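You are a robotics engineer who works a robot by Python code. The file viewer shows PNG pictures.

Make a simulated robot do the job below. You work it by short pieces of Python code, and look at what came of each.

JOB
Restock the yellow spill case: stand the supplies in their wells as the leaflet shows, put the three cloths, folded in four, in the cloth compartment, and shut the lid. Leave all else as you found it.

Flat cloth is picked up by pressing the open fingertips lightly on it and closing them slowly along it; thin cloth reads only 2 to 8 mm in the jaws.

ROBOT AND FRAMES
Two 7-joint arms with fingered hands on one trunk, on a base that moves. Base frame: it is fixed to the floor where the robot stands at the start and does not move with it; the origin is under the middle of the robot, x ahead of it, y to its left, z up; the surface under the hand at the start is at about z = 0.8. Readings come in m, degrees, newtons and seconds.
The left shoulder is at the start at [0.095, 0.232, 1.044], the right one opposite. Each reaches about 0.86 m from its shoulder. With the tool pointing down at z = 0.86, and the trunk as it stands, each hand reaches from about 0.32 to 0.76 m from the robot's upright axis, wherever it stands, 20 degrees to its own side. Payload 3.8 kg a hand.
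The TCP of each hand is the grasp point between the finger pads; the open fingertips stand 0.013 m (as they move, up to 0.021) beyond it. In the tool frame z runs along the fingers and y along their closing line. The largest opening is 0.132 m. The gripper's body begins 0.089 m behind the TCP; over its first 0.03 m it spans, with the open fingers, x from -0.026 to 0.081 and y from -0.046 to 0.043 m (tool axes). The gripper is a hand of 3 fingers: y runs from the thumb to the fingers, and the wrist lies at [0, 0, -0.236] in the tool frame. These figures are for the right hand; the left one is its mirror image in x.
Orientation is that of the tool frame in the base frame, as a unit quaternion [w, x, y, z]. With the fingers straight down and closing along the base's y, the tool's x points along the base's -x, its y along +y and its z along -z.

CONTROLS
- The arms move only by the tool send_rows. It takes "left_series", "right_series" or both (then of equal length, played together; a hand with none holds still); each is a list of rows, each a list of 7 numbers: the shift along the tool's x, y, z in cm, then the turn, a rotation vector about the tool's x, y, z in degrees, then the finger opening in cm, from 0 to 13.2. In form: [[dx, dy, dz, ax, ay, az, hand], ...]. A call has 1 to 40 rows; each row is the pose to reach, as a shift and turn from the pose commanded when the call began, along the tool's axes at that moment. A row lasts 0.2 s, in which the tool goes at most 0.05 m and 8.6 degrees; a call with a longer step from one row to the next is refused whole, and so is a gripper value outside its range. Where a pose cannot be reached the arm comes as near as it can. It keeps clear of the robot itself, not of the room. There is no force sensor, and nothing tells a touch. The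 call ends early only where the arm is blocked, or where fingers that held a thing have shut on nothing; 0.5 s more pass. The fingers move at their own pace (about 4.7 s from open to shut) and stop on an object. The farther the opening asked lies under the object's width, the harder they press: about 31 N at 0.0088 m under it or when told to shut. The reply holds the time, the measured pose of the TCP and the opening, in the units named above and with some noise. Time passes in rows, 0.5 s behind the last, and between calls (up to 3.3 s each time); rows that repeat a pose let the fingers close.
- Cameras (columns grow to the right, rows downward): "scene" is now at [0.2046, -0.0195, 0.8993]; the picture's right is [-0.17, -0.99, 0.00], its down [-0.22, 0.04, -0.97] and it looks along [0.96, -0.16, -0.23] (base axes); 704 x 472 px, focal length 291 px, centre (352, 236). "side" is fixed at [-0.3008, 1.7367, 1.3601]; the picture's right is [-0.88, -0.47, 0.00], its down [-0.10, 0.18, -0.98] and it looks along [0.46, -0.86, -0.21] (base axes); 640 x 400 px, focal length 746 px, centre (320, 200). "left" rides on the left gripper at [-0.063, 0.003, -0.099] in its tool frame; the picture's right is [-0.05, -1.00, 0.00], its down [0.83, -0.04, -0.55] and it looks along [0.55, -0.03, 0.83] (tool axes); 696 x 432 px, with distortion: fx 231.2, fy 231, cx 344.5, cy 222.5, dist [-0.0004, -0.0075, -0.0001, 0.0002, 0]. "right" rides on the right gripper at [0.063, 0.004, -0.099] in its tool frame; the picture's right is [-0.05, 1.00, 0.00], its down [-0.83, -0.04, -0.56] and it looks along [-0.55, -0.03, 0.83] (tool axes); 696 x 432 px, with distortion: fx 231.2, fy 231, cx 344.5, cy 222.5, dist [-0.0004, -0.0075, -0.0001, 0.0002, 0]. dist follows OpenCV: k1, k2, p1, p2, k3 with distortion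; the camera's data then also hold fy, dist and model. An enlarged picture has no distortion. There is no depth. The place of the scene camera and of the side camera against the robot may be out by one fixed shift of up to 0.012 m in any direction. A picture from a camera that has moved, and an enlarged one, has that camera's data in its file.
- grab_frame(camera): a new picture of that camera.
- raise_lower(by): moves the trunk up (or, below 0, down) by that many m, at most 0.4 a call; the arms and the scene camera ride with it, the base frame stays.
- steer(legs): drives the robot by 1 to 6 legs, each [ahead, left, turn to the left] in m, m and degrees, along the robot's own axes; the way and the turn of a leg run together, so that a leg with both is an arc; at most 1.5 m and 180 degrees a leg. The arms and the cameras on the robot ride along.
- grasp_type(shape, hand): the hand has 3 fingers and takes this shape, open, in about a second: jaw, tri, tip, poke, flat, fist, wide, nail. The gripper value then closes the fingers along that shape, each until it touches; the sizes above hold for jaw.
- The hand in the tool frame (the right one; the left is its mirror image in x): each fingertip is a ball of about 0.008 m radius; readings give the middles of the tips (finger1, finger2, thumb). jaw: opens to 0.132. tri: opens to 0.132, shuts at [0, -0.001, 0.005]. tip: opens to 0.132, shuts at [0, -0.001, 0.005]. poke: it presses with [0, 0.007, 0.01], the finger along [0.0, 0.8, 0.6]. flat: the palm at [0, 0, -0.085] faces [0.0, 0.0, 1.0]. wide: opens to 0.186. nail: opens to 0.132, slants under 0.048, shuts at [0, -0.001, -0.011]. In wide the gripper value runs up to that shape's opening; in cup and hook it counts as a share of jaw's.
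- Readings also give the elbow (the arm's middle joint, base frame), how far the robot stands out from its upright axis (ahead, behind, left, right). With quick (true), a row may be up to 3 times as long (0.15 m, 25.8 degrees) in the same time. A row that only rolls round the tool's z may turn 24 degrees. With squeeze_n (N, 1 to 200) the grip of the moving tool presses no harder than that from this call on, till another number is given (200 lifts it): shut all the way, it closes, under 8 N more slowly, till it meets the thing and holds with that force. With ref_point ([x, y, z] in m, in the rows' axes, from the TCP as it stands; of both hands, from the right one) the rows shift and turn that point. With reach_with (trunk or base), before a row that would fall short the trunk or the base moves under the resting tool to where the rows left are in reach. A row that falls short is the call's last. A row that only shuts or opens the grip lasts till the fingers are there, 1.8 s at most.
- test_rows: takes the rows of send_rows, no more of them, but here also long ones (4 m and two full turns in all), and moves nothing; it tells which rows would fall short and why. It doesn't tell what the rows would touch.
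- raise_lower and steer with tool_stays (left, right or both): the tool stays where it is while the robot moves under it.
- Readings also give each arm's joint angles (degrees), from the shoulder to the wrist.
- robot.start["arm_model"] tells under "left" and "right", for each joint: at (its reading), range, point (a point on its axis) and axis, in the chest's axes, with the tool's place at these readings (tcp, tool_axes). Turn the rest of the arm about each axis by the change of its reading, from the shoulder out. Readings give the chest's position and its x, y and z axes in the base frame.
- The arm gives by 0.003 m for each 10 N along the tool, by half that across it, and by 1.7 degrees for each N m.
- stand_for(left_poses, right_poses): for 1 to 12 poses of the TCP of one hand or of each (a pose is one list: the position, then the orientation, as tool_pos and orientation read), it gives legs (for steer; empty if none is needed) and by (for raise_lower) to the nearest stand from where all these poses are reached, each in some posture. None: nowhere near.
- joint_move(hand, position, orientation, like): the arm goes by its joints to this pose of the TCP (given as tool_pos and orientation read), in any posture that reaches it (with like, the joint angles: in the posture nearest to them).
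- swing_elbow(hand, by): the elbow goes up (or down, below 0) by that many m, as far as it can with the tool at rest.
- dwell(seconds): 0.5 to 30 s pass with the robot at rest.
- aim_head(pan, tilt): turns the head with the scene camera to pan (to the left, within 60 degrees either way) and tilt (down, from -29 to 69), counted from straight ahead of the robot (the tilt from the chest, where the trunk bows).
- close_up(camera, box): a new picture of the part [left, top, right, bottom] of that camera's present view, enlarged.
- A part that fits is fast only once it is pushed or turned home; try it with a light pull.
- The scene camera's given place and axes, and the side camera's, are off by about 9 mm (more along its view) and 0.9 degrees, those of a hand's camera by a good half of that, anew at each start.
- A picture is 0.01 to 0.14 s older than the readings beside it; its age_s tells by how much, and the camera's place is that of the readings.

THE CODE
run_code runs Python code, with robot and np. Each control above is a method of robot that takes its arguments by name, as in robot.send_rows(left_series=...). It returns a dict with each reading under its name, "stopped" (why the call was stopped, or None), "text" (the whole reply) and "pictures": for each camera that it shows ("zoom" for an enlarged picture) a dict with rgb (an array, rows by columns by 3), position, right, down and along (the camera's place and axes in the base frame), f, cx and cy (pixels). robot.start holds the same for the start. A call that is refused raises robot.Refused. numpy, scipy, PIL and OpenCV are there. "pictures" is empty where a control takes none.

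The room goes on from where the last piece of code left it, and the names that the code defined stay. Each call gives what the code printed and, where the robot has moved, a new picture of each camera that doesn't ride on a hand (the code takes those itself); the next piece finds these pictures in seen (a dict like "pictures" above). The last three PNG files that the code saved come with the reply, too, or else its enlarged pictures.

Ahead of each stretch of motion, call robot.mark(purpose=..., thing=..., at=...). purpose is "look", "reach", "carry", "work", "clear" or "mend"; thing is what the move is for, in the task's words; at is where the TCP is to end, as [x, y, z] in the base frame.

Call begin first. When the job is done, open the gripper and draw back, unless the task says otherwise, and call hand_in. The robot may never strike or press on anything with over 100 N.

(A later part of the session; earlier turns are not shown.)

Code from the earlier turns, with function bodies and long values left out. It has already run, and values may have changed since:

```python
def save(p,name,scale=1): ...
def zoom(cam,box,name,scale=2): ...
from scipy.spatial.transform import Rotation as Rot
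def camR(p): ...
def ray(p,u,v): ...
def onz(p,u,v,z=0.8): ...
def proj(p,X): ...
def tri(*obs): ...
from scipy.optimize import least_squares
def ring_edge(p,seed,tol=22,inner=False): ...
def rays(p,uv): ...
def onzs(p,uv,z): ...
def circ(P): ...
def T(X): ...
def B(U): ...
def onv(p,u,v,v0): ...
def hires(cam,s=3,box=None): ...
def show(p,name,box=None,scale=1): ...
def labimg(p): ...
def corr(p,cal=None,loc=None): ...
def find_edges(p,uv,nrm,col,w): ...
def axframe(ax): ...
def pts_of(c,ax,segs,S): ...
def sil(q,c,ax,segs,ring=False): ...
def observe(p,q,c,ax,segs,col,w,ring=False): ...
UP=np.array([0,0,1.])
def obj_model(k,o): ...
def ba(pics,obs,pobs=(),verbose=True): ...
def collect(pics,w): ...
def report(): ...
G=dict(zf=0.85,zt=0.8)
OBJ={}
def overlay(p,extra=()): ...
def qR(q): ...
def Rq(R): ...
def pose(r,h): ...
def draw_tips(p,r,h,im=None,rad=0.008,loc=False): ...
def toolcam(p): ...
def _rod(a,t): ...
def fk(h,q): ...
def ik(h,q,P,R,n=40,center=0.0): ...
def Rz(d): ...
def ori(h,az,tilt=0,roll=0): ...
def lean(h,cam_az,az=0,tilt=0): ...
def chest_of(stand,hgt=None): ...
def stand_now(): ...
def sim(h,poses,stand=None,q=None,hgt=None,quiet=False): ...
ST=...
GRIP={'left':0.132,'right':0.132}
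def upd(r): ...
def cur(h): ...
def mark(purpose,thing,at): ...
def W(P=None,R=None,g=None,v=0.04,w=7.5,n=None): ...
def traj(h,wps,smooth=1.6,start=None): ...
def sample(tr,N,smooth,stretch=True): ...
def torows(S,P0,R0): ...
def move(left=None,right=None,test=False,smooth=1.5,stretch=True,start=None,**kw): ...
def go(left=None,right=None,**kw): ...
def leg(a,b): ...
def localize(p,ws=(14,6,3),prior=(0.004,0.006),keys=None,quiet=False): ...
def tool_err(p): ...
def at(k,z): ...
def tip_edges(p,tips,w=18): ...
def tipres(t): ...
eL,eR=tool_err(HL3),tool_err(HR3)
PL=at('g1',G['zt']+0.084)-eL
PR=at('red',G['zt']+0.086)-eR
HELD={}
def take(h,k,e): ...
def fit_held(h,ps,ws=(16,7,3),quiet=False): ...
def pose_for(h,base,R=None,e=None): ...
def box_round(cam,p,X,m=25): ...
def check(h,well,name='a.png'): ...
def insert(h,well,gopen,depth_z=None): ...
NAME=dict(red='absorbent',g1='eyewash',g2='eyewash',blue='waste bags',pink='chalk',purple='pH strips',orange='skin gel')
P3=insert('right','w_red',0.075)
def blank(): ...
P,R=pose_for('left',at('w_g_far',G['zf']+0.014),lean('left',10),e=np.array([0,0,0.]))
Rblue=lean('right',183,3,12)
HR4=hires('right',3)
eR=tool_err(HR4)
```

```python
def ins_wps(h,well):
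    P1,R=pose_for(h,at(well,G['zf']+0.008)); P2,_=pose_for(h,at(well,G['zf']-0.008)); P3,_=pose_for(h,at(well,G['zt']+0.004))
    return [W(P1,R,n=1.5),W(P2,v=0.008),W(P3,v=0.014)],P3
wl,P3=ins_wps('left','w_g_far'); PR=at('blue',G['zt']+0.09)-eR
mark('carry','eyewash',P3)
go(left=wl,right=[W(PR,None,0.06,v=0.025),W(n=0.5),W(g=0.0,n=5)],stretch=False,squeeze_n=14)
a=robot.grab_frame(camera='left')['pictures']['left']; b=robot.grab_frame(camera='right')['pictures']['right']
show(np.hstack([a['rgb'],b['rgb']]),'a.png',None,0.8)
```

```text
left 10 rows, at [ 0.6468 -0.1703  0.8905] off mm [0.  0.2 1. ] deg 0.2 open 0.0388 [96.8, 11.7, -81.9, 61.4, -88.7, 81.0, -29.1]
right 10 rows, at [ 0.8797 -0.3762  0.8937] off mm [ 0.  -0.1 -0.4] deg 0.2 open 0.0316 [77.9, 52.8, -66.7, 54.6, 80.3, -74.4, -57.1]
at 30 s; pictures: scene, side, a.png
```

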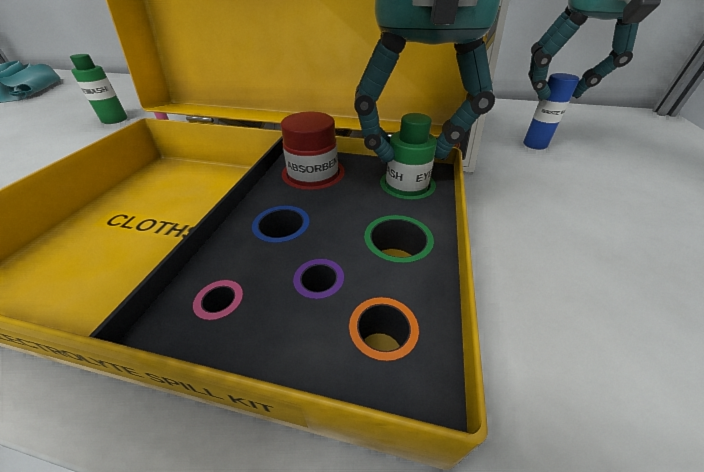

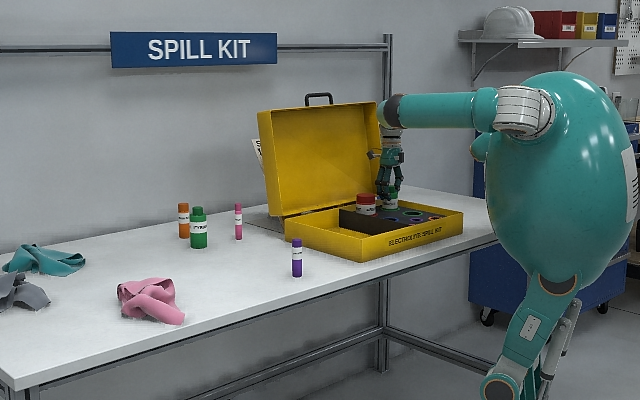

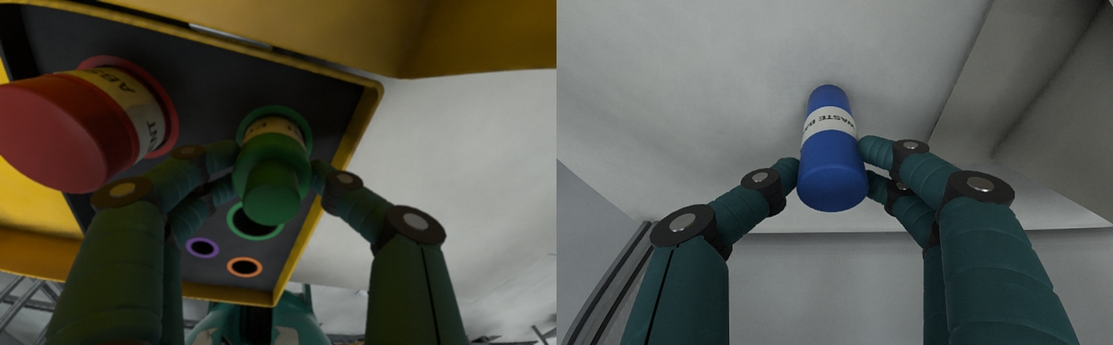

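```python
def emu(stand,P,R):
    s=stand_now(); M=Rz(s[2]-stand[2]); return M@(np.array(P,float)-[stand[0],stand[1],0])+[s[0],s[1],0],M@R
def test_at(stand,h,poses):
    P0,R0=cur(h); S=[(*emu(stand,P,R),GRIP[h]) for P,R in poses]
    r=robot.test_rows(**{h+'_series':torows(S,P0,R0)}); print(' | '.join(l for l in r['text'].split('\n') if 'fingertips at' not in l)[:600])
standM=(0.18,0.10,-8)
zt=G['zt']
seqL=[([0.70,0.40,0.98],lean('left',0,0,8)),(at('g2',zt+.084),lean('left',0,8,8)),([0.6,0.2,1.0],lean('left',0,0,8)),(at('w_g_near',zt+.088),lean('left',-20,-12,8)),([0.6,0.2,1.0],lean('left',0,0,8)),
(at('pink',zt+.09),lean('left',0,0,0)),([0.55,0.1,0.98],lean('left',0,0,0)),(at('w_pink',zt+.094),lean('left',0,0,0)),([0.55,0.2,1.0],lean('left',0,0,0)),(at('purple',zt+.08),lean('left',0,0,0)),([0.55,0.2,1.0],lean('left',0,0,0)),(at('w_purple',zt+.084),lean('left',-40,0,0))]
sim('left',seqL,standM); test_at(standM,'left',seqL)
seqO=[([0.70,0.40,0.98],lean('left',0,0,20)),(at('orange',zt+.085),lean('left',5,5,33)),([0.62,0.2,1.0],lean('left',-40,-40,33)),(at('w_orange',zt+.15),lean('left',-100,-100,33)),(at('w_orange',zt+.089),lean('left',-100,-100,33))]
sim('left',seqO,standM); test_at(standM,'left',seqO)
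seqR=[([0.55,-0.35,0.99],lean('right',183,3,12)),(at('w_blue',zt+.15),lean('right',200,20,12)),(at('w_blue',zt+.094),lean('right',200,20,12))]
sim('right',seqR,standM); test_at(standM,'right',seqR); blank()
```

```text
[0.7  0.4  0.98] err 0.000/0.000 [ 91.  86. -85. 104. -85.  73. -45.] elbow [0.43 0.58 1.26]
[0.8344 0.4167 0.8874] err 0.000/0.000 [ 83.  61. -84.  59. -84.  69. -67.] elbow [0.52 0.49 1.19]
[0.6 0.2 1. ] err 0.000/0.000 [103.  66. -84. 122. -87.  79.  -4.] elbow [0.51 0.49 1.28]
[ 0.5549 -0.1701  0.8914] err 0.000/0.000 [108.  -5. -91.  58. -86.  73. -18.] elbow [0.49 0.12 1.2 ]
[0.6 0.2 1. ] err 0.000/0.000 [108.  66. -90. 122. -85.  75.  -4.] elbow [0.51 0.49 1.3 ]
[0.8204 0.2882 0.8934] err 0.000/0.000 [ 90.  46. -88.  52. -78.  77. -59.] elbow [0.56 0.41 1.19]
[0.55 0.1  0.98] err 0.000/0.000 [107.  47. -88. 115. -79.  76.   6.] elbow [0.55 0.39 1.28]
[ 0.462  -0.048   0.8974] err 0.000/0.000 [107.  16. -92. 101. -85.  70.  23.] elbow [0.55 0.22 1.24]
[0.55 0.2  1.  ] err 0.000/0.000 [107.  67. -88. 126. -77.  77.  -3.] elbow [0.51 0.49 1.3 ]
[0.4522 0.4022 0.8834] err 0.013/0.013 [ 122.  101. -145.  142. -102.   55.  -24.] elbow [0.35 0.62 1.3 ]
[0.55 0.2  1.  ] err 0.000/0.012 [111.  67. -93. 126. -76.  74.  -4.] elbow [0.5  0.49 1.31]
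[ 0.4958 -0.1138  0.8874] err 0.000/0.000 [107.   5. -91.  79. -82.  72. -28.] elbow [0.52 0.17 1.21]
left hand would fall short: row 10, 11 (row 10: joint 4, 6 at its end (1 is at the shoulder); short by 0.06 m and 0.0 degrees; another posture of the arm reaches the last pose; with reach_with the robot looks for a place from which the rows are in reach)
[0.7  0.4  0.98] err 0.000/0.000 [ 88.  92. -84. 115. -98.  64. -35.] elbow [0.41 0.6  1.27]
[0.9466 0.387  0.8884] err 0.000/0.000 [  81.   52.  -82.   50. -102.   47.  -53.] elbow [0.54 0.46 1.16]
[0.62 0.2  1.  ] err 0.000/0.000 [  84.   81.  -72.  137. -112.   59.  -38.] elbow [0.45 0.57 1.24]
[ 0.4647 -0.1684  0.9534] err 0.000/0.000 [ 97.  18. -80.  99. -99.  51. -78.] elbow [0.56 0.25 1.19]
[ 0.4647 -0.1684  0.8924] err 0.000/0.000 [  93.   15.  -86.   97. -104.   46.  -78.] elbow [0.55 0.24 1.15]
every row is in reach
[ 0.55 -0.35  0.99] err 0.000/0.000 [ 70.  97. -62. 113.  95. -72. -66.] elbow [ 0.22 -0.45  1.25]
[ 0.552  -0.0598  0.9534] err 0.000/0.000 [ 88.  59. -75. 126.  80. -78. -31.] elbow [ 0.41 -0.36  1.21]
[ 0.552  -0.0598  0.8974] err 0.000/0.000 [ 85.  57. -81. 124.  72. -73. -29.] elbow [ 0.42 -0.36  1.19]
every row is in reach
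at 30 s; pictures: scene, side, a.png
```

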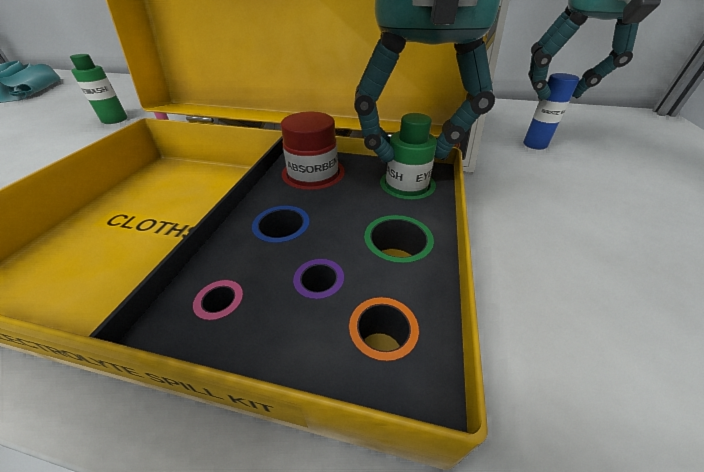

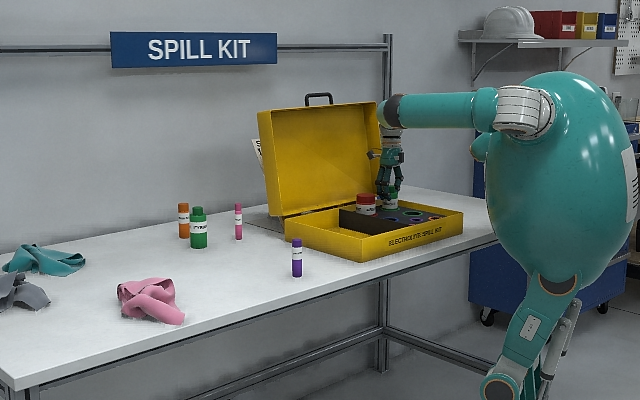

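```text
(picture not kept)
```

```python
standM=(0.18,0.09,-8)
seqP=[([0.55,0.25,1.0],lean('left',-45,-90,15)),(at('purple',zt+.15),lean('left',-80,-80,22)),(at('purple',zt+.08),lean('left',-80,-80,22)),([0.52,0.2,1.0],lean('left',-90,-90,22)),(at('w_purple',zt+.084),lean('left',-95,-95,22))]
test_at(standM,'left',seqP)
HELD.pop('left'); take('right','blue',eR)
Pl,Rl=emu(standM,[0.74,0.41,0.99],lean('left',5,5,9)); Pr,Rr=emu(standM,[0.55,-0.33,0.99],lean('right',185,5,12))
mark('clear','eyewash',P3+[0,0,0.07])
go(left=[W(g=0.062,n=3),W(P3+[0,0,0.065],v=0.03)],right=[W(PR+[0,0,0.07],v=0.025)],smooth=1.0)
mark('reach','second eyewash',[0.74,0.41,0.99])
go(left=[W([0.60,-0.12,0.985],g=0.072),W(Pl,Rl)],right=[W(Pr,Rr)])
r=upd(robot.steer(legs=[leg(stand_now(),standM)])); print(stand_now(),cur('left')[0],cur('right')[0])
r=upd(robot.aim_head(pan=-20,tilt=42)); blank()
```

```text
every row is in reach
left 7 rows, at [ 0.6463 -0.1701  0.9531] off mm [-0.5  0.4 -1.4] deg 0.0 open 0.0609 [102.1, 14.4, -78.7, 63.7, -85.2, 86.1, -28.2]
right 7 rows, at [ 0.8796 -0.3761  0.9645] off mm [-0.1 -0.   0.4] deg 0.2 open 0.0306 [84.0, 56.1, -66.5, 57.0, 82.7, -80.9, -56.8]
left 15 rows, at [0.5256 0.307  0.9878] off mm [-2.2 -0.3 -2.2] deg 0.4 open 0.0714 [85.4, 82.8, -76.5, 93.8, -86.3, 77.3, -46.1]
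right 15 rows, at [ 0.6763 -0.4407  0.9887] off mm [ 0.1  1.4 -1.3] deg 0.2 open 0.0306 [69.8, 94.6, -60.1, 116.7, 93.2, -73.5, -62.0]
(np.float64(0.18267084376529824), np.float64(0.09319663533665795), np.float64(-7.899999999999999)) [0.737  0.4156 0.9877] [ 0.5504 -0.3237  0.9895]
at 41 s; pictures: scene, side, a.png
```

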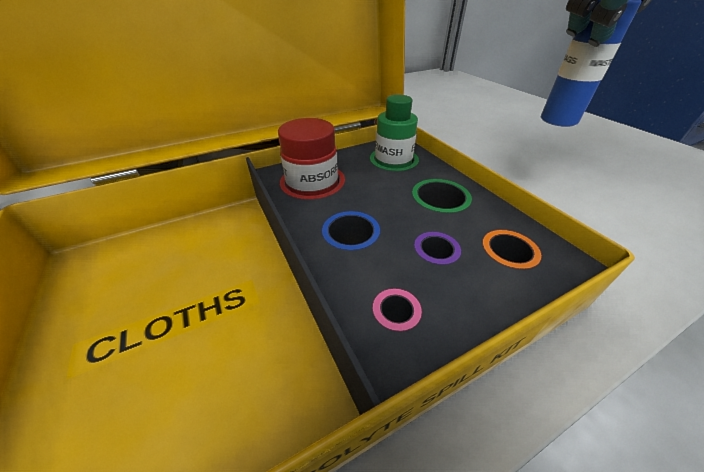

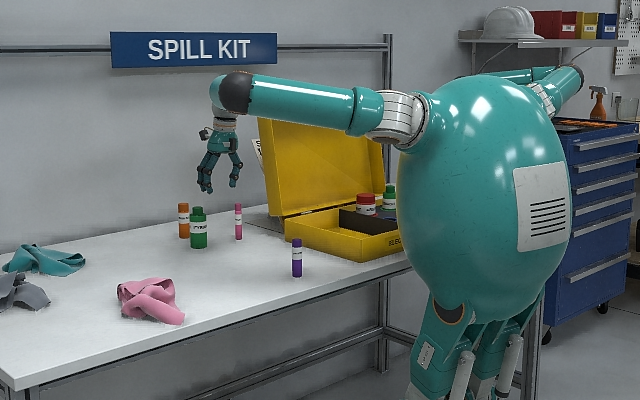

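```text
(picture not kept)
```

```python
def aim(h,keys,name='a.png'):
    p=hires(h,3); localize(p,keys=keys); e=tool_err(p); print('tool err mm',np.round(e*1000,1)); show(overlay(p)[0:1000,300:1800],name,None,0.5); return e
mark('reach','second eyewash',at('g2',zt+0.084))
go(left=[W(at('g2',0.965)+[-0.012,0,0],lean('left',5,5,9)),W(at('g2',0.95))])
eL=aim('left',['g2','pink','orange','purple'])
```

```text
left 5 rows, at [0.8339 0.4167 0.9505] off mm [-0.4 -0.1  0.5] deg 0.3 open 0.0714 [84.9, 64.5, -76.8, 61.7, -87.3, 76.8, -61.5]
left loc mm (bench) [-0.6 -1.3  1. ] deg [-0.06 -0.03 -0.05] med px 0.49 [('purple', 28), ('g2', 19), ('orange', 26), ('pink', 48)]
tool err mm [-0.5 -1.4  1. ]
at 42 s; pictures: scene, side, a.png
```

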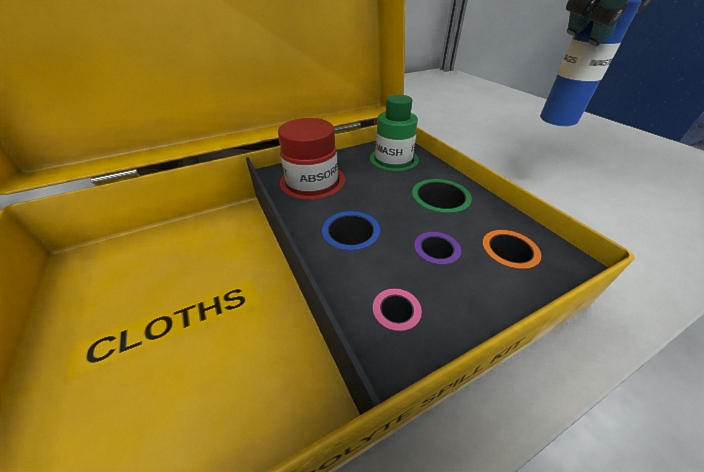

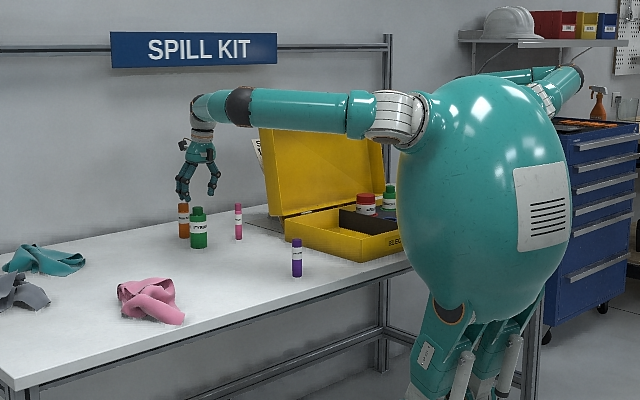

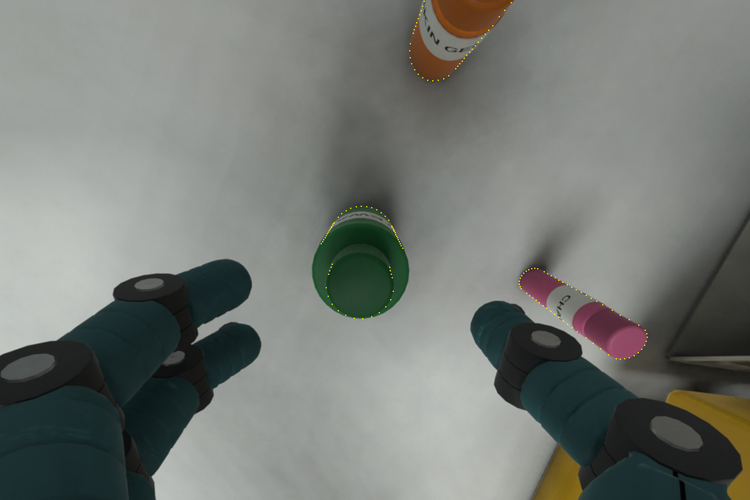

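```python
def grab(h,k,hgt,e,g,nclose=6,sq=14):
    P=at(k,G['zt']+hgt)-e; mark('reach',NAME[k],P)
    go(**{h:[W(P,None,g,v=0.025),W(n=0.5),W(g=0.0,n=nclose)]},stretch=False,squeeze_n=sq); print(ST[h+'_fingertips']); return P
PL=grab('left','g2',0.084,eL,0.066,4)
assert 0.034<ST['left_opening']<0.045
take('left','g2',eL)
P,R=pose_for('left',at('w_g_near',G['zf']+0.013),lean('left',-25,-25,9),e=np.array([-0.001,-0.0013,0.0012]))
mark('carry','second eyewash',P)
go(left=[W(PL+[0,0,0.045],v=0.025),W([0.66,0.34,0.985]),W([0.57,0.12,0.985]),W([0.55,-0.10,0.975],R),W(P+[0,0,0.012]),W(P,v=0.015)])
ph,ps=check('left','w_g_near')
```

```text
left 9 rows, at [0.8349 0.4176 0.8856] off mm [ 0.  -0.5 -0.7] deg 0.2 open 0.0381 [79.3, 61.4, -77.6, 59.3, -88.8, 70.4, -61.9]
[[-0.0122, 0.0278, 0.0051], [0.0119, 0.0275, 0.0049], [-0.0001, -0.0279, 0.0042]]
left 23 rows, at [ 0.5563 -0.1697  0.9442] off mm [ 0.6 -0.5  1.6] deg 0.5 open 0.0381 [105.4, 0.6, -78.7, 65.7, -94.4, 81.0, -20.0]
left loc mm (bench) [ 0.3 -1.3  1.6] deg [-0.02 -0.22 -0.  ] med px 0.18 [('w_red', 25), ('w_g_far', 24), ('w_g_near', 20), ('w_purple', 12), ('w_pink', 40), ('w_orange', 23)]
scene loc mm (bench) [0.1 0.9 0.6] deg [ 0.04 -0.04  0.  ] med px 0.13 [('w_red', 27), ('w_g_far', 27), ('w_blue', 40), ('w_g_near', 29), ('w_purple', 40), ('w_pink', 40), ('w_orange', 40)]
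held g2 base [ 0.5576 -0.1704  0.8628] lean deg [0.2 0. ] med px 0.91 [15, 28]
off the well, mm [ 2.7 -0.3 15.3]
at 49 s; pictures: scene, side, a.png
```

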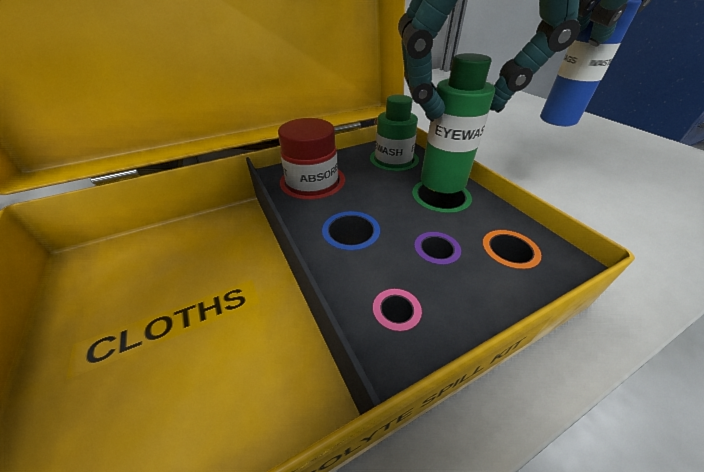

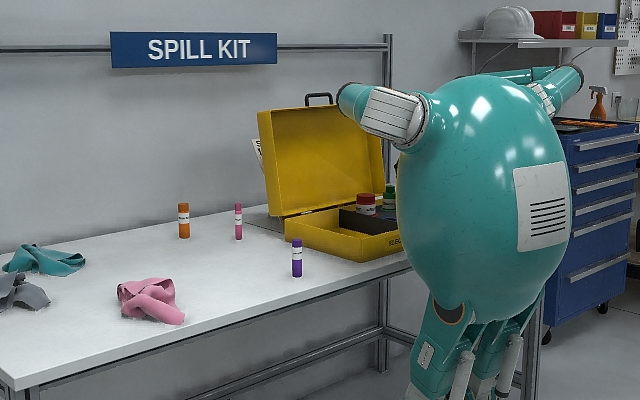

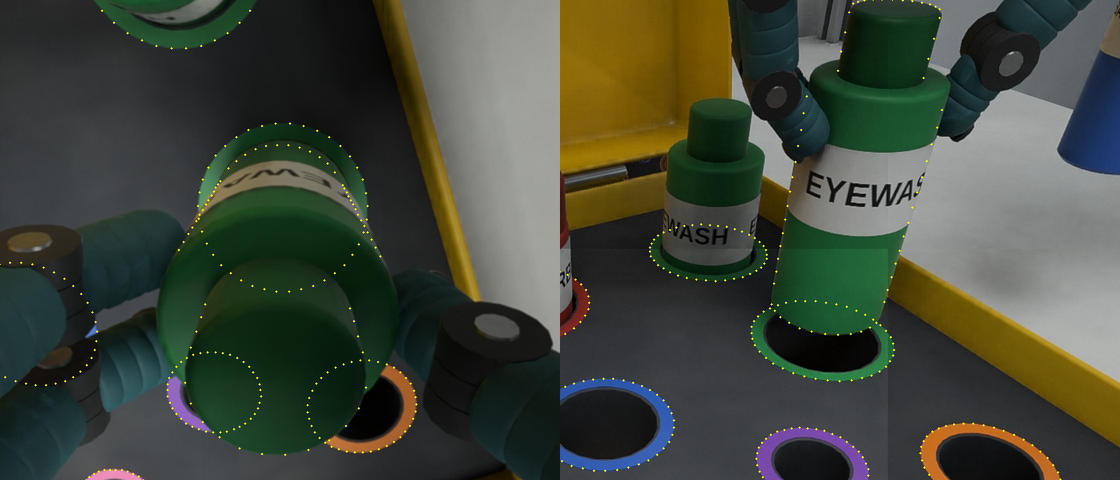

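```python
wl,P3=ins_wps('left','w_g_near'); mark('carry','second eyewash',P3)
go(left=wl); zb=cur('left')[0][2]-P3[2]; assert abs(zb)<0.003
HELD.pop('left'); mark('clear','second eyewash',P3+[0,0,0.07])
go(left=[W(g=0.060,n=3),W(P3+[-0.005,0.003,0.065],v=0.03)],smooth=1.0)
Ror=lean('left',5,5,33); Por=at('orange',zt+0.082)-0.005*Ror[:,2]
P,R=pose_for('right',at('w_blue',G['zf']+0.013),lean('right',195,15,12),e=np.array([-0.002,0.001,-0.001]))
mark('carry','waste bags',P)
go(left=[W([0.57,0.10,0.99],lean('left',-10,-10,12),0.058),W([0.66,0.33,0.99],lean('left',0,0,20)),W([0.85,0.38,0.97],Ror),W(Por+[-0.02,0,0.045])],right=[W(n=4),W([0.545,-0.24,1.025]),W([0.55,-0.085,1.022],R),W(P+[0,0,0.015]),W(P,v=0.015)],stretch=False)
ph,ps=check('right','w_blue'); eL=aim('left',['pink','orange','purple'],'b.png')
```

```text
left 8 rows, at [ 0.5539 -0.169   0.8904] off mm [0.6 0.4 1.6] deg 0.1 open 0.0381 [100.8, -1.5, -82.8, 64.6, -97.7, 76.6, -19.2]
left 7 rows, at [ 0.5484 -0.166   0.9524] off mm [ 0.   0.5 -1.4] deg 0.0 open 0.0592 [106.2, 1.8, -78.4, 68.7, -93.9, 81.5, -17.9]
left 22 rows, at [0.9256 0.3852 0.9361] off mm [ 1.7 -1.6  1.6] deg 0.4 open 0.0578 [82.1, 59.6, -78.2, 62.5, -106.2, 53.2, -48.7]
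right 22 rows, at [ 0.5539 -0.0609  0.9511] off mm [-0.1 -0.  -0. ] deg 0.1 open 0.0309 [81.8, 55.4, -67.1, 125.1, 77.2, -85.3, -26.2]
right loc mm (bench) [-2.1  1.9 -0.1] deg [0.24 0.46 0.13] med px 0.34 [('w_g_far', 27), ('w_blue', 27), ('w_g_near', 26), ('w_purple', 22)]
scene loc mm (bench) [-0.1  0.9  0.7] deg [ 0.04 -0.05  0.01] med px 0.12 [('w_red', 16), ('w_g_far', 20), ('w_blue', 29), ('w_g_near', 27), ('w_purple', 40), ('w_pink', 40), ('w_orange', 40)]
held blue base [ 0.5512 -0.0582  0.8619] lean deg [-0.6  0.2] med px 0.52 [35, 28]
off the well, mm [-0.8  1.5 14.4]
left loc mm (bench) [ 3.6  0.6 -2.7] deg [-0.46  1.02 -0.01] med px 0.87 [('orange', 53), ('pink', 33)]
tool err mm [ 1.5 -0.3 -2.7]
at 59 s; pictures: scene, side, a.png, b.png
```

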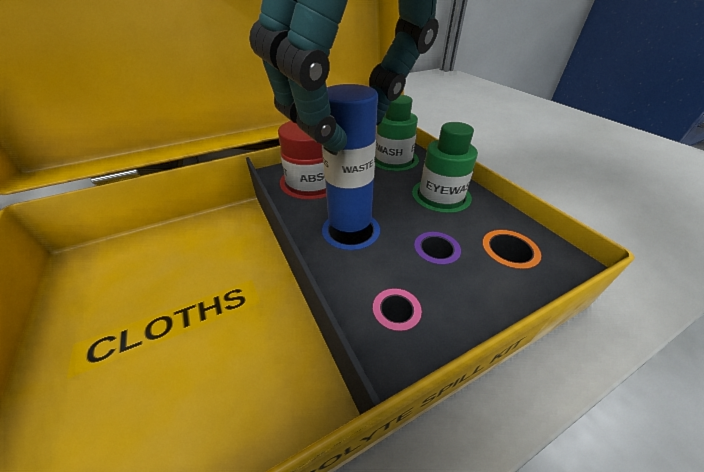

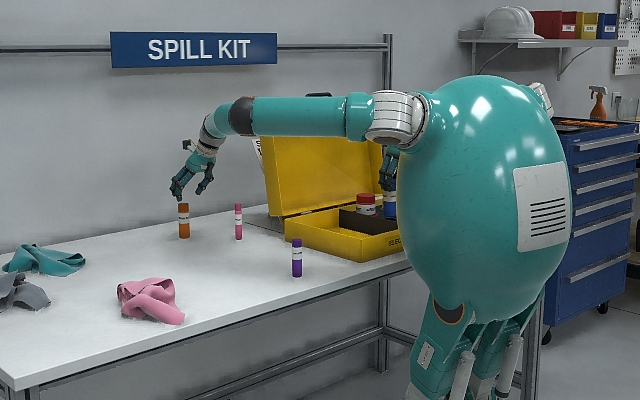

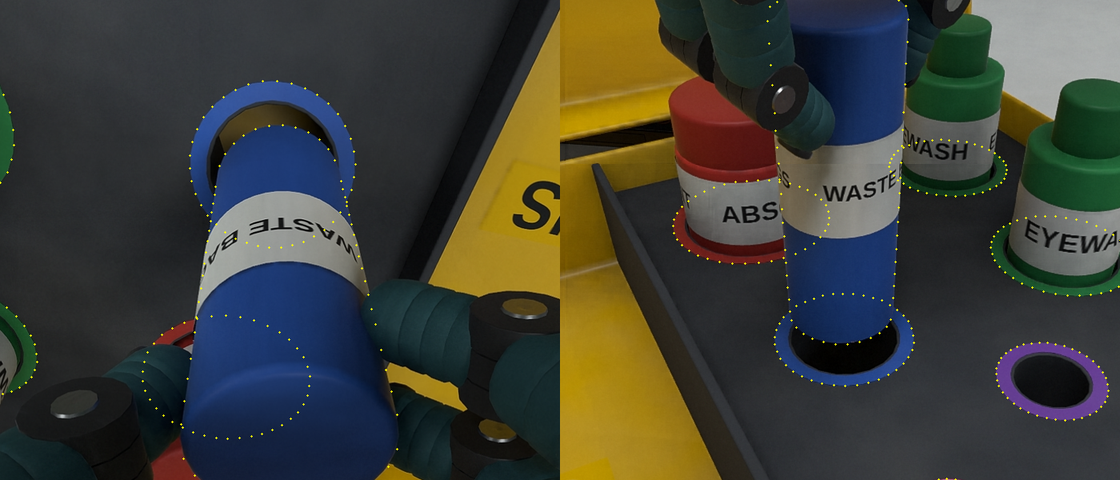

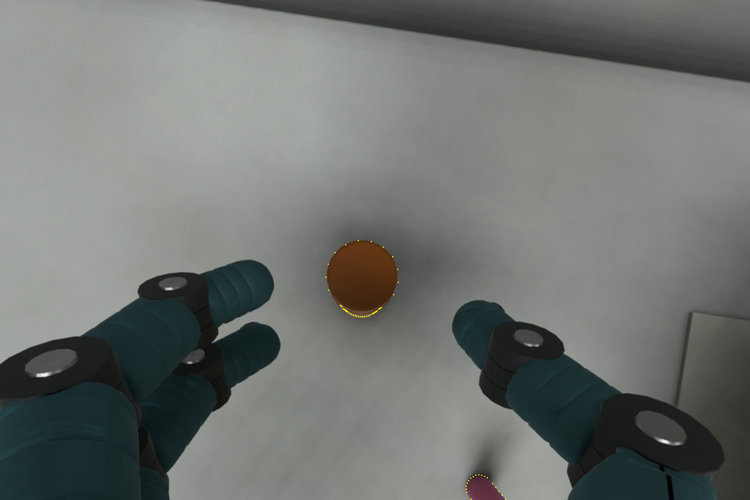

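```python
eL=np.array([0.0015,-0.0005,-0.001])
wr,P3=ins_wps('right','w_blue'); PL=Por-eL; mark('carry','waste bags',P3)
go(right=wr,left=[W(PL,None,0.052,v=0.02),W(n=0.5),W(g=0.0,n=5)],stretch=False,squeeze_n=11)
print(ST['left_fingertips'])
a=robot.grab_frame(camera='left')['pictures']['left']; b=robot.close_up(camera='side',box=[140,170,240,250])['pictures']['zoom']
show(np.hstack([a['rgb'][:400],b['rgb']]),'a.png',None,0.8)
```

```text
left 10 rows, at [0.9413 0.387  0.8909] off mm [-1.  -0.3  0.4] deg 0.2 open 0.0228 [79.0, 53.3, -78.1, 52.1, -105.3, 48.5, -53.2]
right 10 rows, at [ 0.5558 -0.0621  0.8977] off mm [0.2 0.6 1.2] deg 0.2 open 0.0303 [76.5, 53.5, -70.9, 123.1, 69.9, -81.7, -27.0]
[[-0.0126, 0.0224, 0.005], [0.0122, 0.019, 0.0049], [0.0002, -0.0194, 0.0036]]
at 61 s; pictures: scene, side, a.png
```

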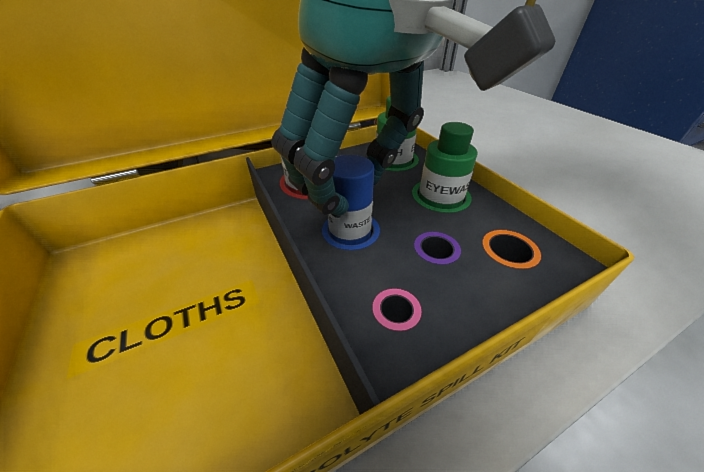

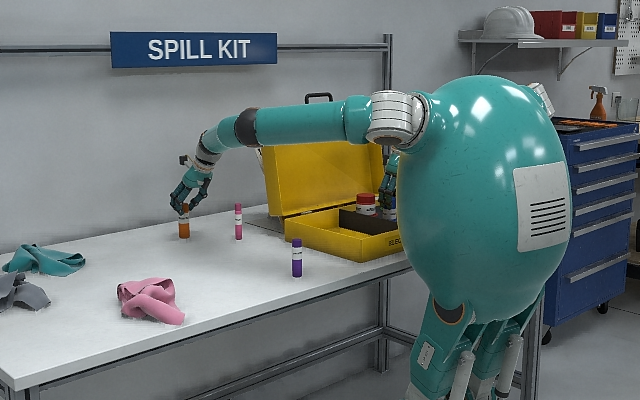

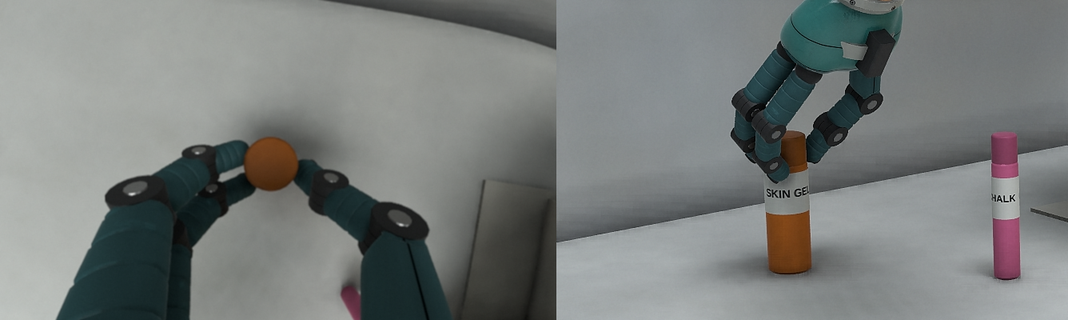

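```python
HELD.pop('right'); take('left','orange',eL)
mark('clear','waste bags',P3+[0,0,0.07])
go(right=[W(g=0.052,n=3),W(P3+[-0.005,0,0.07],v=0.03)],left=[W(PL+[0,0,0.04],v=0.02),W([0.80,0.38,0.98])],smooth=1.0)
P,R=pose_for('left',at('w_orange',G['zf']+0.013),lean('left',-95,-95,33),e=np.array([0.0005,-0.0013,0.001]))
mark('carry','skin gel',P)
go(left=[W([0.66,0.33,1.0],lean('left',-25,-25,33)),W([0.56,0.10,1.0],lean('left',-75,-75,33)),W([0.48,-0.08,0.985],R),W(P+[0,0,0.015]),W(P,v=0.015)],right=[W([0.52,-0.40,1.02],lean('right',180,0,8))],stretch=False)
ph,ps=check('left','w_orange')
```

```text
left 7 rows, at [0.8011 0.3809 0.9799] off mm [ 1.1  0.9 -0.1] deg 0.1 open 0.0241 [83.3, 80.7, -79.2, 102.8, -113.5, 60.5, -26.6]
right 7 rows, at [ 0.5506 -0.0631  0.9657] off mm [ 0.  -0.3 -0.8] deg 0.1 open 0.0513 [83.4, 56.7, -66.2, 125.7, 80.1, -85.7, -26.4]
left 21 rows, at [ 0.4633 -0.1633  0.9452] off mm [-1.1  0.1 -0.9] deg 0.1 open 0.0228 [97.4, 19.2, -81.8, 103.8, -105.2, 50.4, -67.4]
right 21 rows, at [ 0.5201 -0.4005  1.0193] off mm [ 0.1 -0.5 -0.7] deg 0.1 open 0.0513 [67.0, 102.8, -56.8, 108.8, 101.8, -78.0, -73.0]
left loc mm (bench) [-0.7 -2.1  0.7] deg [-0.01  0.16 -0.04] med px 0.16 [('w_g_far', 12), ('w_blue', 19), ('w_purple', 40), ('w_pink', 40), ('w_orange', 10)]
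scene loc mm (bench) [0.  1.  0.7] deg [ 0.03 -0.05  0.  ] med px 0.12 [('w_red', 16), ('w_g_far', 28), ('w_blue', 28), ('w_g_near', 28), ('w_purple', 40), ('w_pink', 40), ('w_orange', 30)]
held orange base [ 0.4625 -0.1712  0.8609] lean deg [-1.5  5.3] med px 0.44 [39]
off the well, mm [-2.2 -2.8 13.4]
at 68 s; pictures: scene, side, a.png
```

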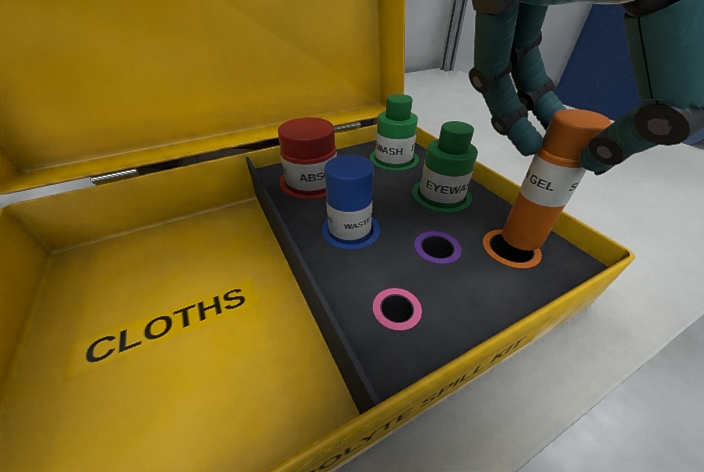

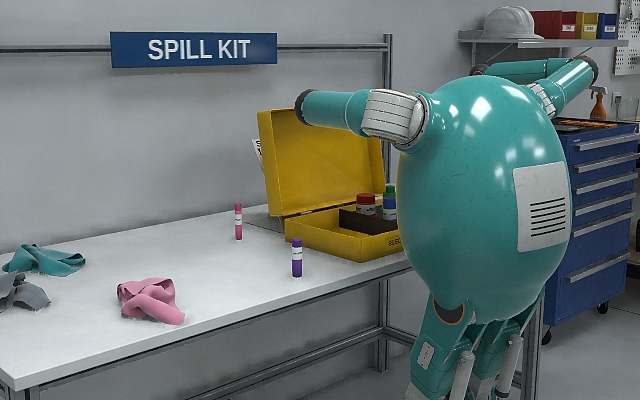

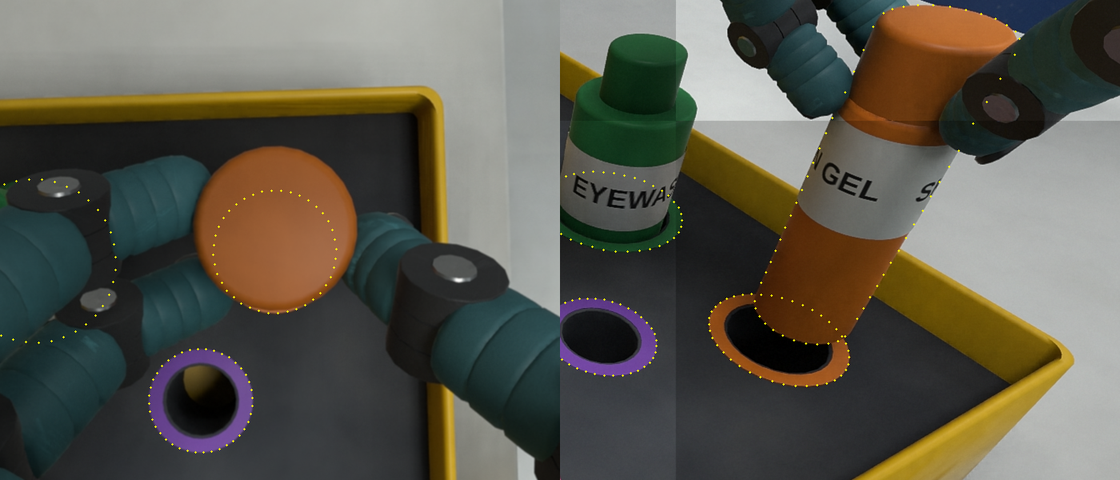

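```python
src=open('vis.py').read().replace("        if d<=r*1.02: continue\n","        if d<=r*1.02:\n            if i==len(segs)-1:\n                for t in np.linspace(0,6.2,30): S.append((i,0.99,t)); D.append((0,0,1e-3))\n            continue\n").replace("CAL={c:np.zeros(6) for c in ('left','right','scene','side')}\n","")
open('vis.py','w').write(src); exec(src)
ex=fit_held('left',[ph,ps],ws=(8,4,3)); print(np.round(1000*(HELD['left']['wc']-at('w_orange',G['zf'])),1))
ims=[]
for p in (ph,ps):
    u,v=proj(corr(p),B(HELD['left']['wc']+[0,0,0.04]))[0].astype(int); ims.append(overlay(p,[ex])[v-300:v+300,u-300:u+300])
show(np.hstack(ims),'a.png')
```

```text
held orange base [ 0.4624 -0.171   0.8611] lean deg [-1.7  5.7] med px 0.55 [39]
[-2.3 -2.6 13.6]
at 68 s; pictures: a.png
```

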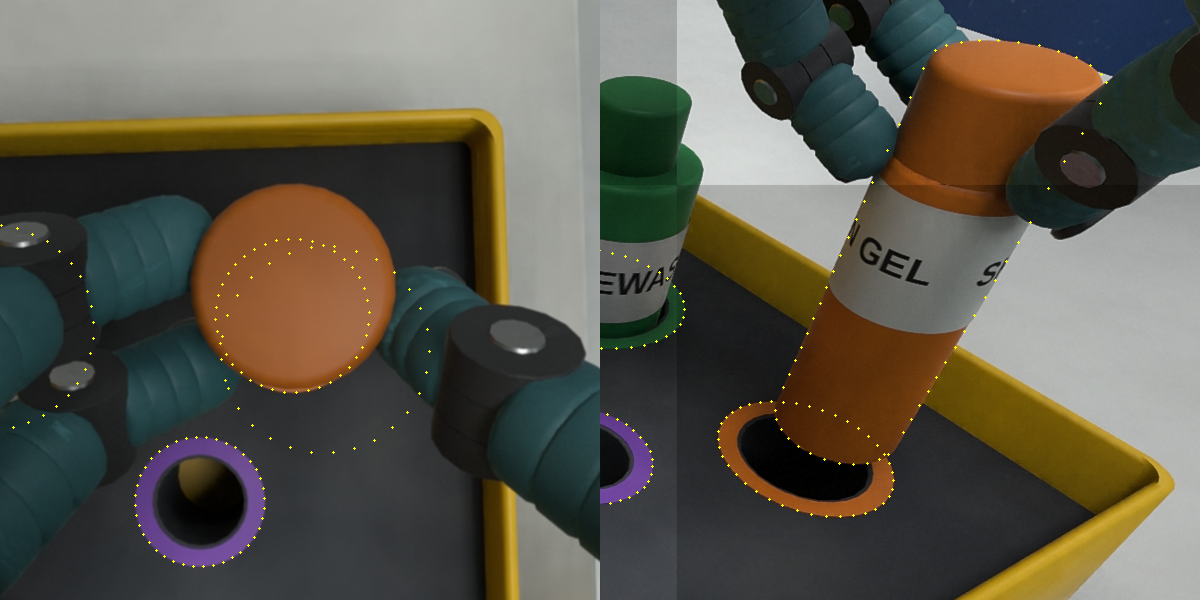

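```python
u,v=proj(corr(ph),B(HELD['left']['wc']+[0,0,0.04]))[0].astype(int); u2,v2=proj(corr(ps),B(HELD['left']['wc']+[0,0,0.04]))[0].astype(int)
top,rr=tri((corr(ph),u-300+293,v-300+287),(corr(ps),u2-300+413,v2-300+75)); print(T(top),rr)
Pc,Rc=cur('left'); Hh=HELD['left']; Hh['a']=Rc.T@UP; Hh['c']=Rc.T@(T(top)-0.0979*UP-Pc-tool_err(ph))
ex=fit_held('left',[ph,ps],ws=(12,6,3,3)); print(np.round(1000*(Hh['wc']-at('w_orange',G['zf'])),1))
ims=[]
for p in (ph,ps):
    u,v=proj(corr(p),B(Hh['wc']+[0,0,0.04]))[0].astype(int); ims.append(overlay(p,[ex])[v-300:v+300,u-300:u+300])
show(np.hstack(ims),'a.png')
```

```text
[ 0.4637 -0.171   0.9552] [0.0, 0.0]
held orange base [ 0.4629 -0.1724  0.8588] lean deg [0.4 0.9] med px 0.58 [29, 37]
[-1.8 -4.  11.3]
at 68 s; pictures: a.png
```

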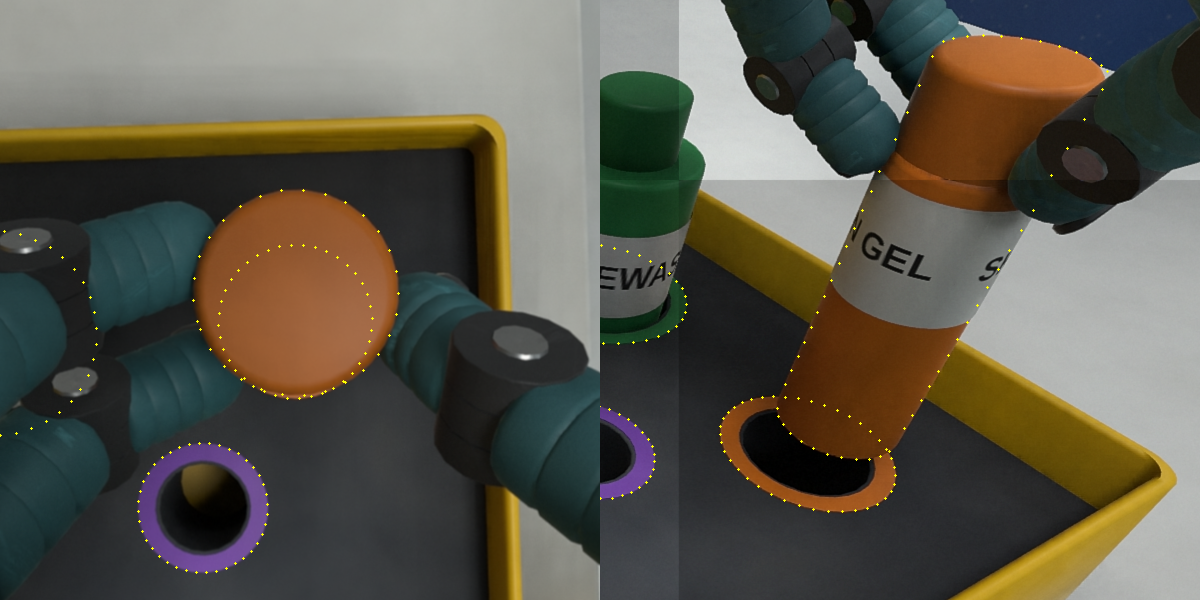

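```python
wl,P3=ins_wps('left','w_orange'); mark('carry','skin gel',P3)
go(left=wl); assert abs(cur('left')[0][2]-P3[2])<0.003
HELD.pop('left'); mark('clear','skin gel',P3+[0,0.02,0.06])
go(left=[W(g=0.042,n=3),W(P3+[0,0.015,0.06],v=0.025)],smooth=1.0)
Rpu=lean('left',-80,-80,20); Ppu=at('purple',zt+0.076)-0.005*Rpu[:,2]
mark('reach','pH strips',Ppu)
go(left=[W([0.52,0.05,0.985],None,0.052),W([0.50,0.28,0.98],Rpu),W(Ppu+[0,0.005,0.07]),W(Ppu+[0,0.003,0.05],v=0.02)])
eL=aim('left',['purple','pink','w_pink','w_purple'])
```

```text
left 8 rows, at [ 0.4642 -0.1615  0.8954] off mm [-0.3 -0.9  1.6] deg 0.4 open 0.0231 [93.1, 17.1, -85.9, 101.6, -110.9, 48.1, -67.1]
left 7 rows, at [ 0.4643 -0.1456  0.9531] off mm [-0.1  0.  -0.7] deg 0.1 open 0.0405 [97.7, 22.0, -81.2, 107.2, -104.9, 51.8, -66.9]
left 17 rows, at [0.4521 0.4069 0.9375] off mm [ 0.3 -0.   3.4] deg 0.4 open 0.0503 [33.0, 130.7, -56.6, 142.0, -57.1, 33.1, -151.6]
left loc mm (bench) [-3.8 -3.4  2.6] deg [-0.2  -0.08  0.  ] med px 0.72 [('purple', 27)]
tool err mm [-3.6 -3.8  2.5]
at 77 s; pictures: scene, side, a.png
```

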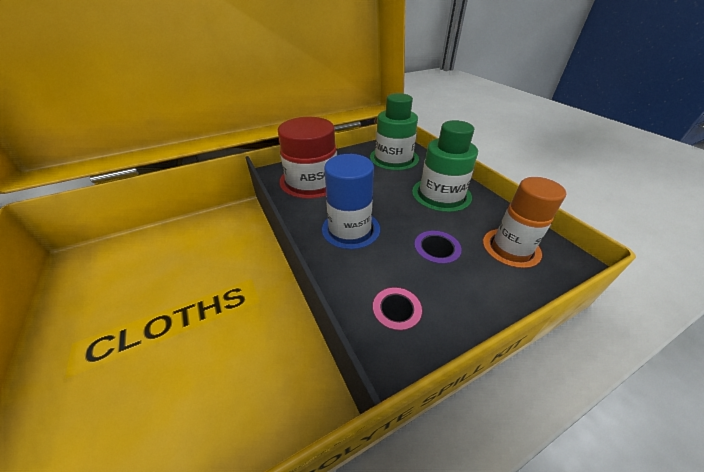

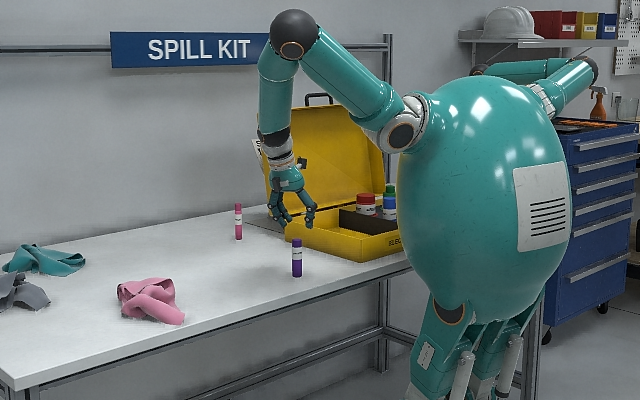

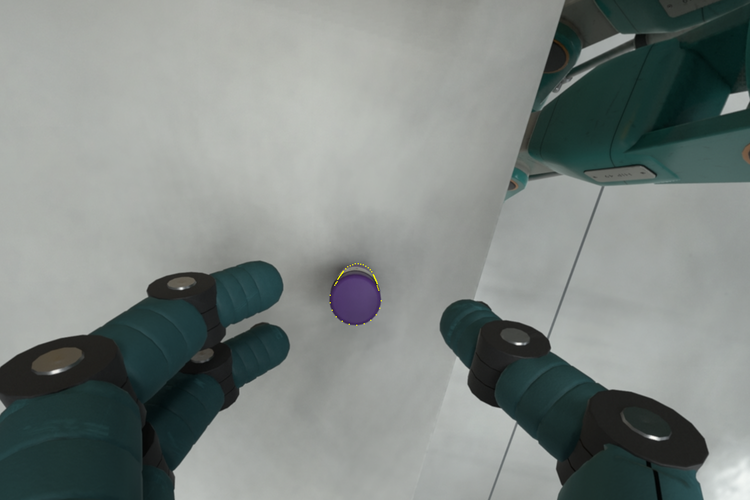

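```python
PL=Ppu-eL; mark('reach','pH strips',PL)
go(left=[W(PL+[0,0,0.03],Rpu,0.048,v=0.02),W(PL,v=0.02),W(n=0.5),W(g=0.0,n=5)],stretch=False,squeeze_n=11)
print(ST['left_fingertips'])
a=robot.grab_frame(camera='left')['pictures']['left']; b=robot.close_up(camera='side',box=[240,205,360,285])['pictures']['zoom']
show(np.hstack([a['rgb'][:400],b['rgb']]),'a.png',None,0.8)
```

```text
left 10 rows, at [0.4564 0.4074 0.8816] off mm [ 0.9 -0.3  0.1] deg 0.1 open 0.0153 [24.0, 120.9, -55.2, 139.2, -73.6, 27.8, -141.2]
[[-0.0124, 0.0167, 0.0049], [0.0117, 0.0149, 0.0053], [-0.0004, -0.0161, 0.0044]]
at 81 s; pictures: scene, side, a.png
```

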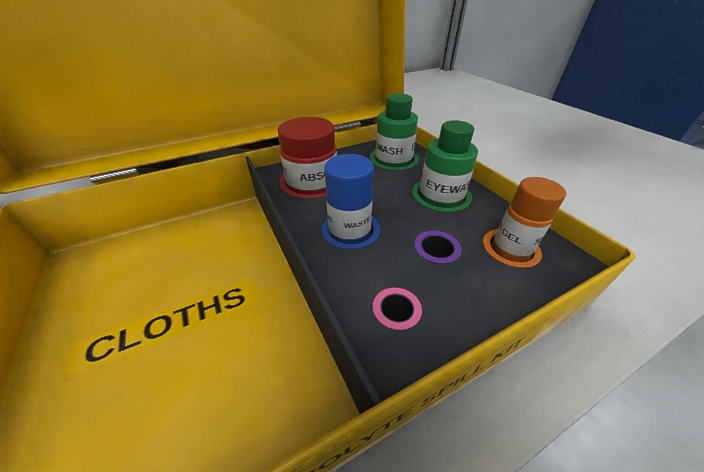

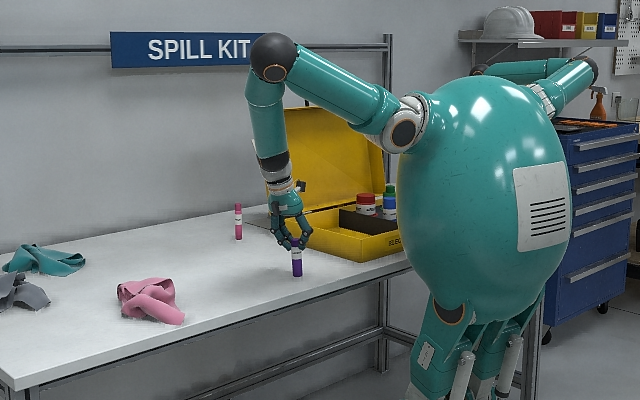

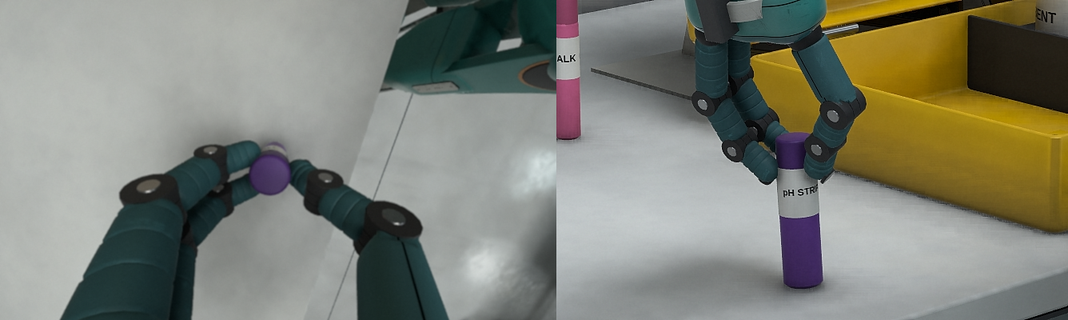

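```python
take('left','purple',eL)
P,R=pose_for('left',at('w_purple',G['zf']+0.013),lean('left',-103,-103,20),e=np.array([0.0,-0.002,0.001]))
mark('carry','pH strips',P)
go(left=[W(PL+[0.005,0,0.035],v=0.02),W([0.53,0.37,0.975]),W([0.55,0.22,0.985],lean('left',-85,-85,20)),W([0.50,-0.02,0.985],R),W(P+[0,0.003,0.025]),W(P,v=0.015)])
ph,ps=check('left','w_purple')
```

```text
left 20 rows, at [ 0.4975 -0.1104  0.9388] off mm [ 0.6  0.3 -1.5] deg 0.1 open 0.0153 [82.9, 16.6, -63.6, 98.4, -104.0, 80.8, -90.6]
left loc mm (bench) [-1.1 -2.1  1.1] deg [-0.04  0.2  -0.13] med px 0.18 [('w_g_far', 28), ('w_blue', 10), ('w_g_near', 25), ('w_purple', 21), ('w_pink', 18), ('w_orange', 27)]
scene loc mm (bench) [-0.   1.   0.7] deg [ 0.03 -0.04  0.01] med px 0.12 [('w_red', 16), ('w_g_far', 28), ('w_blue', 28), ('w_g_near', 18), ('w_purple', 32), ('w_pink', 40), ('w_orange', 30)]
held purple base [ 0.4954 -0.1168  0.8605] lean deg [1.6 1.3] med px 0.45 [21, 33]
off the well, mm [-0.4 -2.9 13. ]
at 85 s; pictures: scene, side, a.png
```

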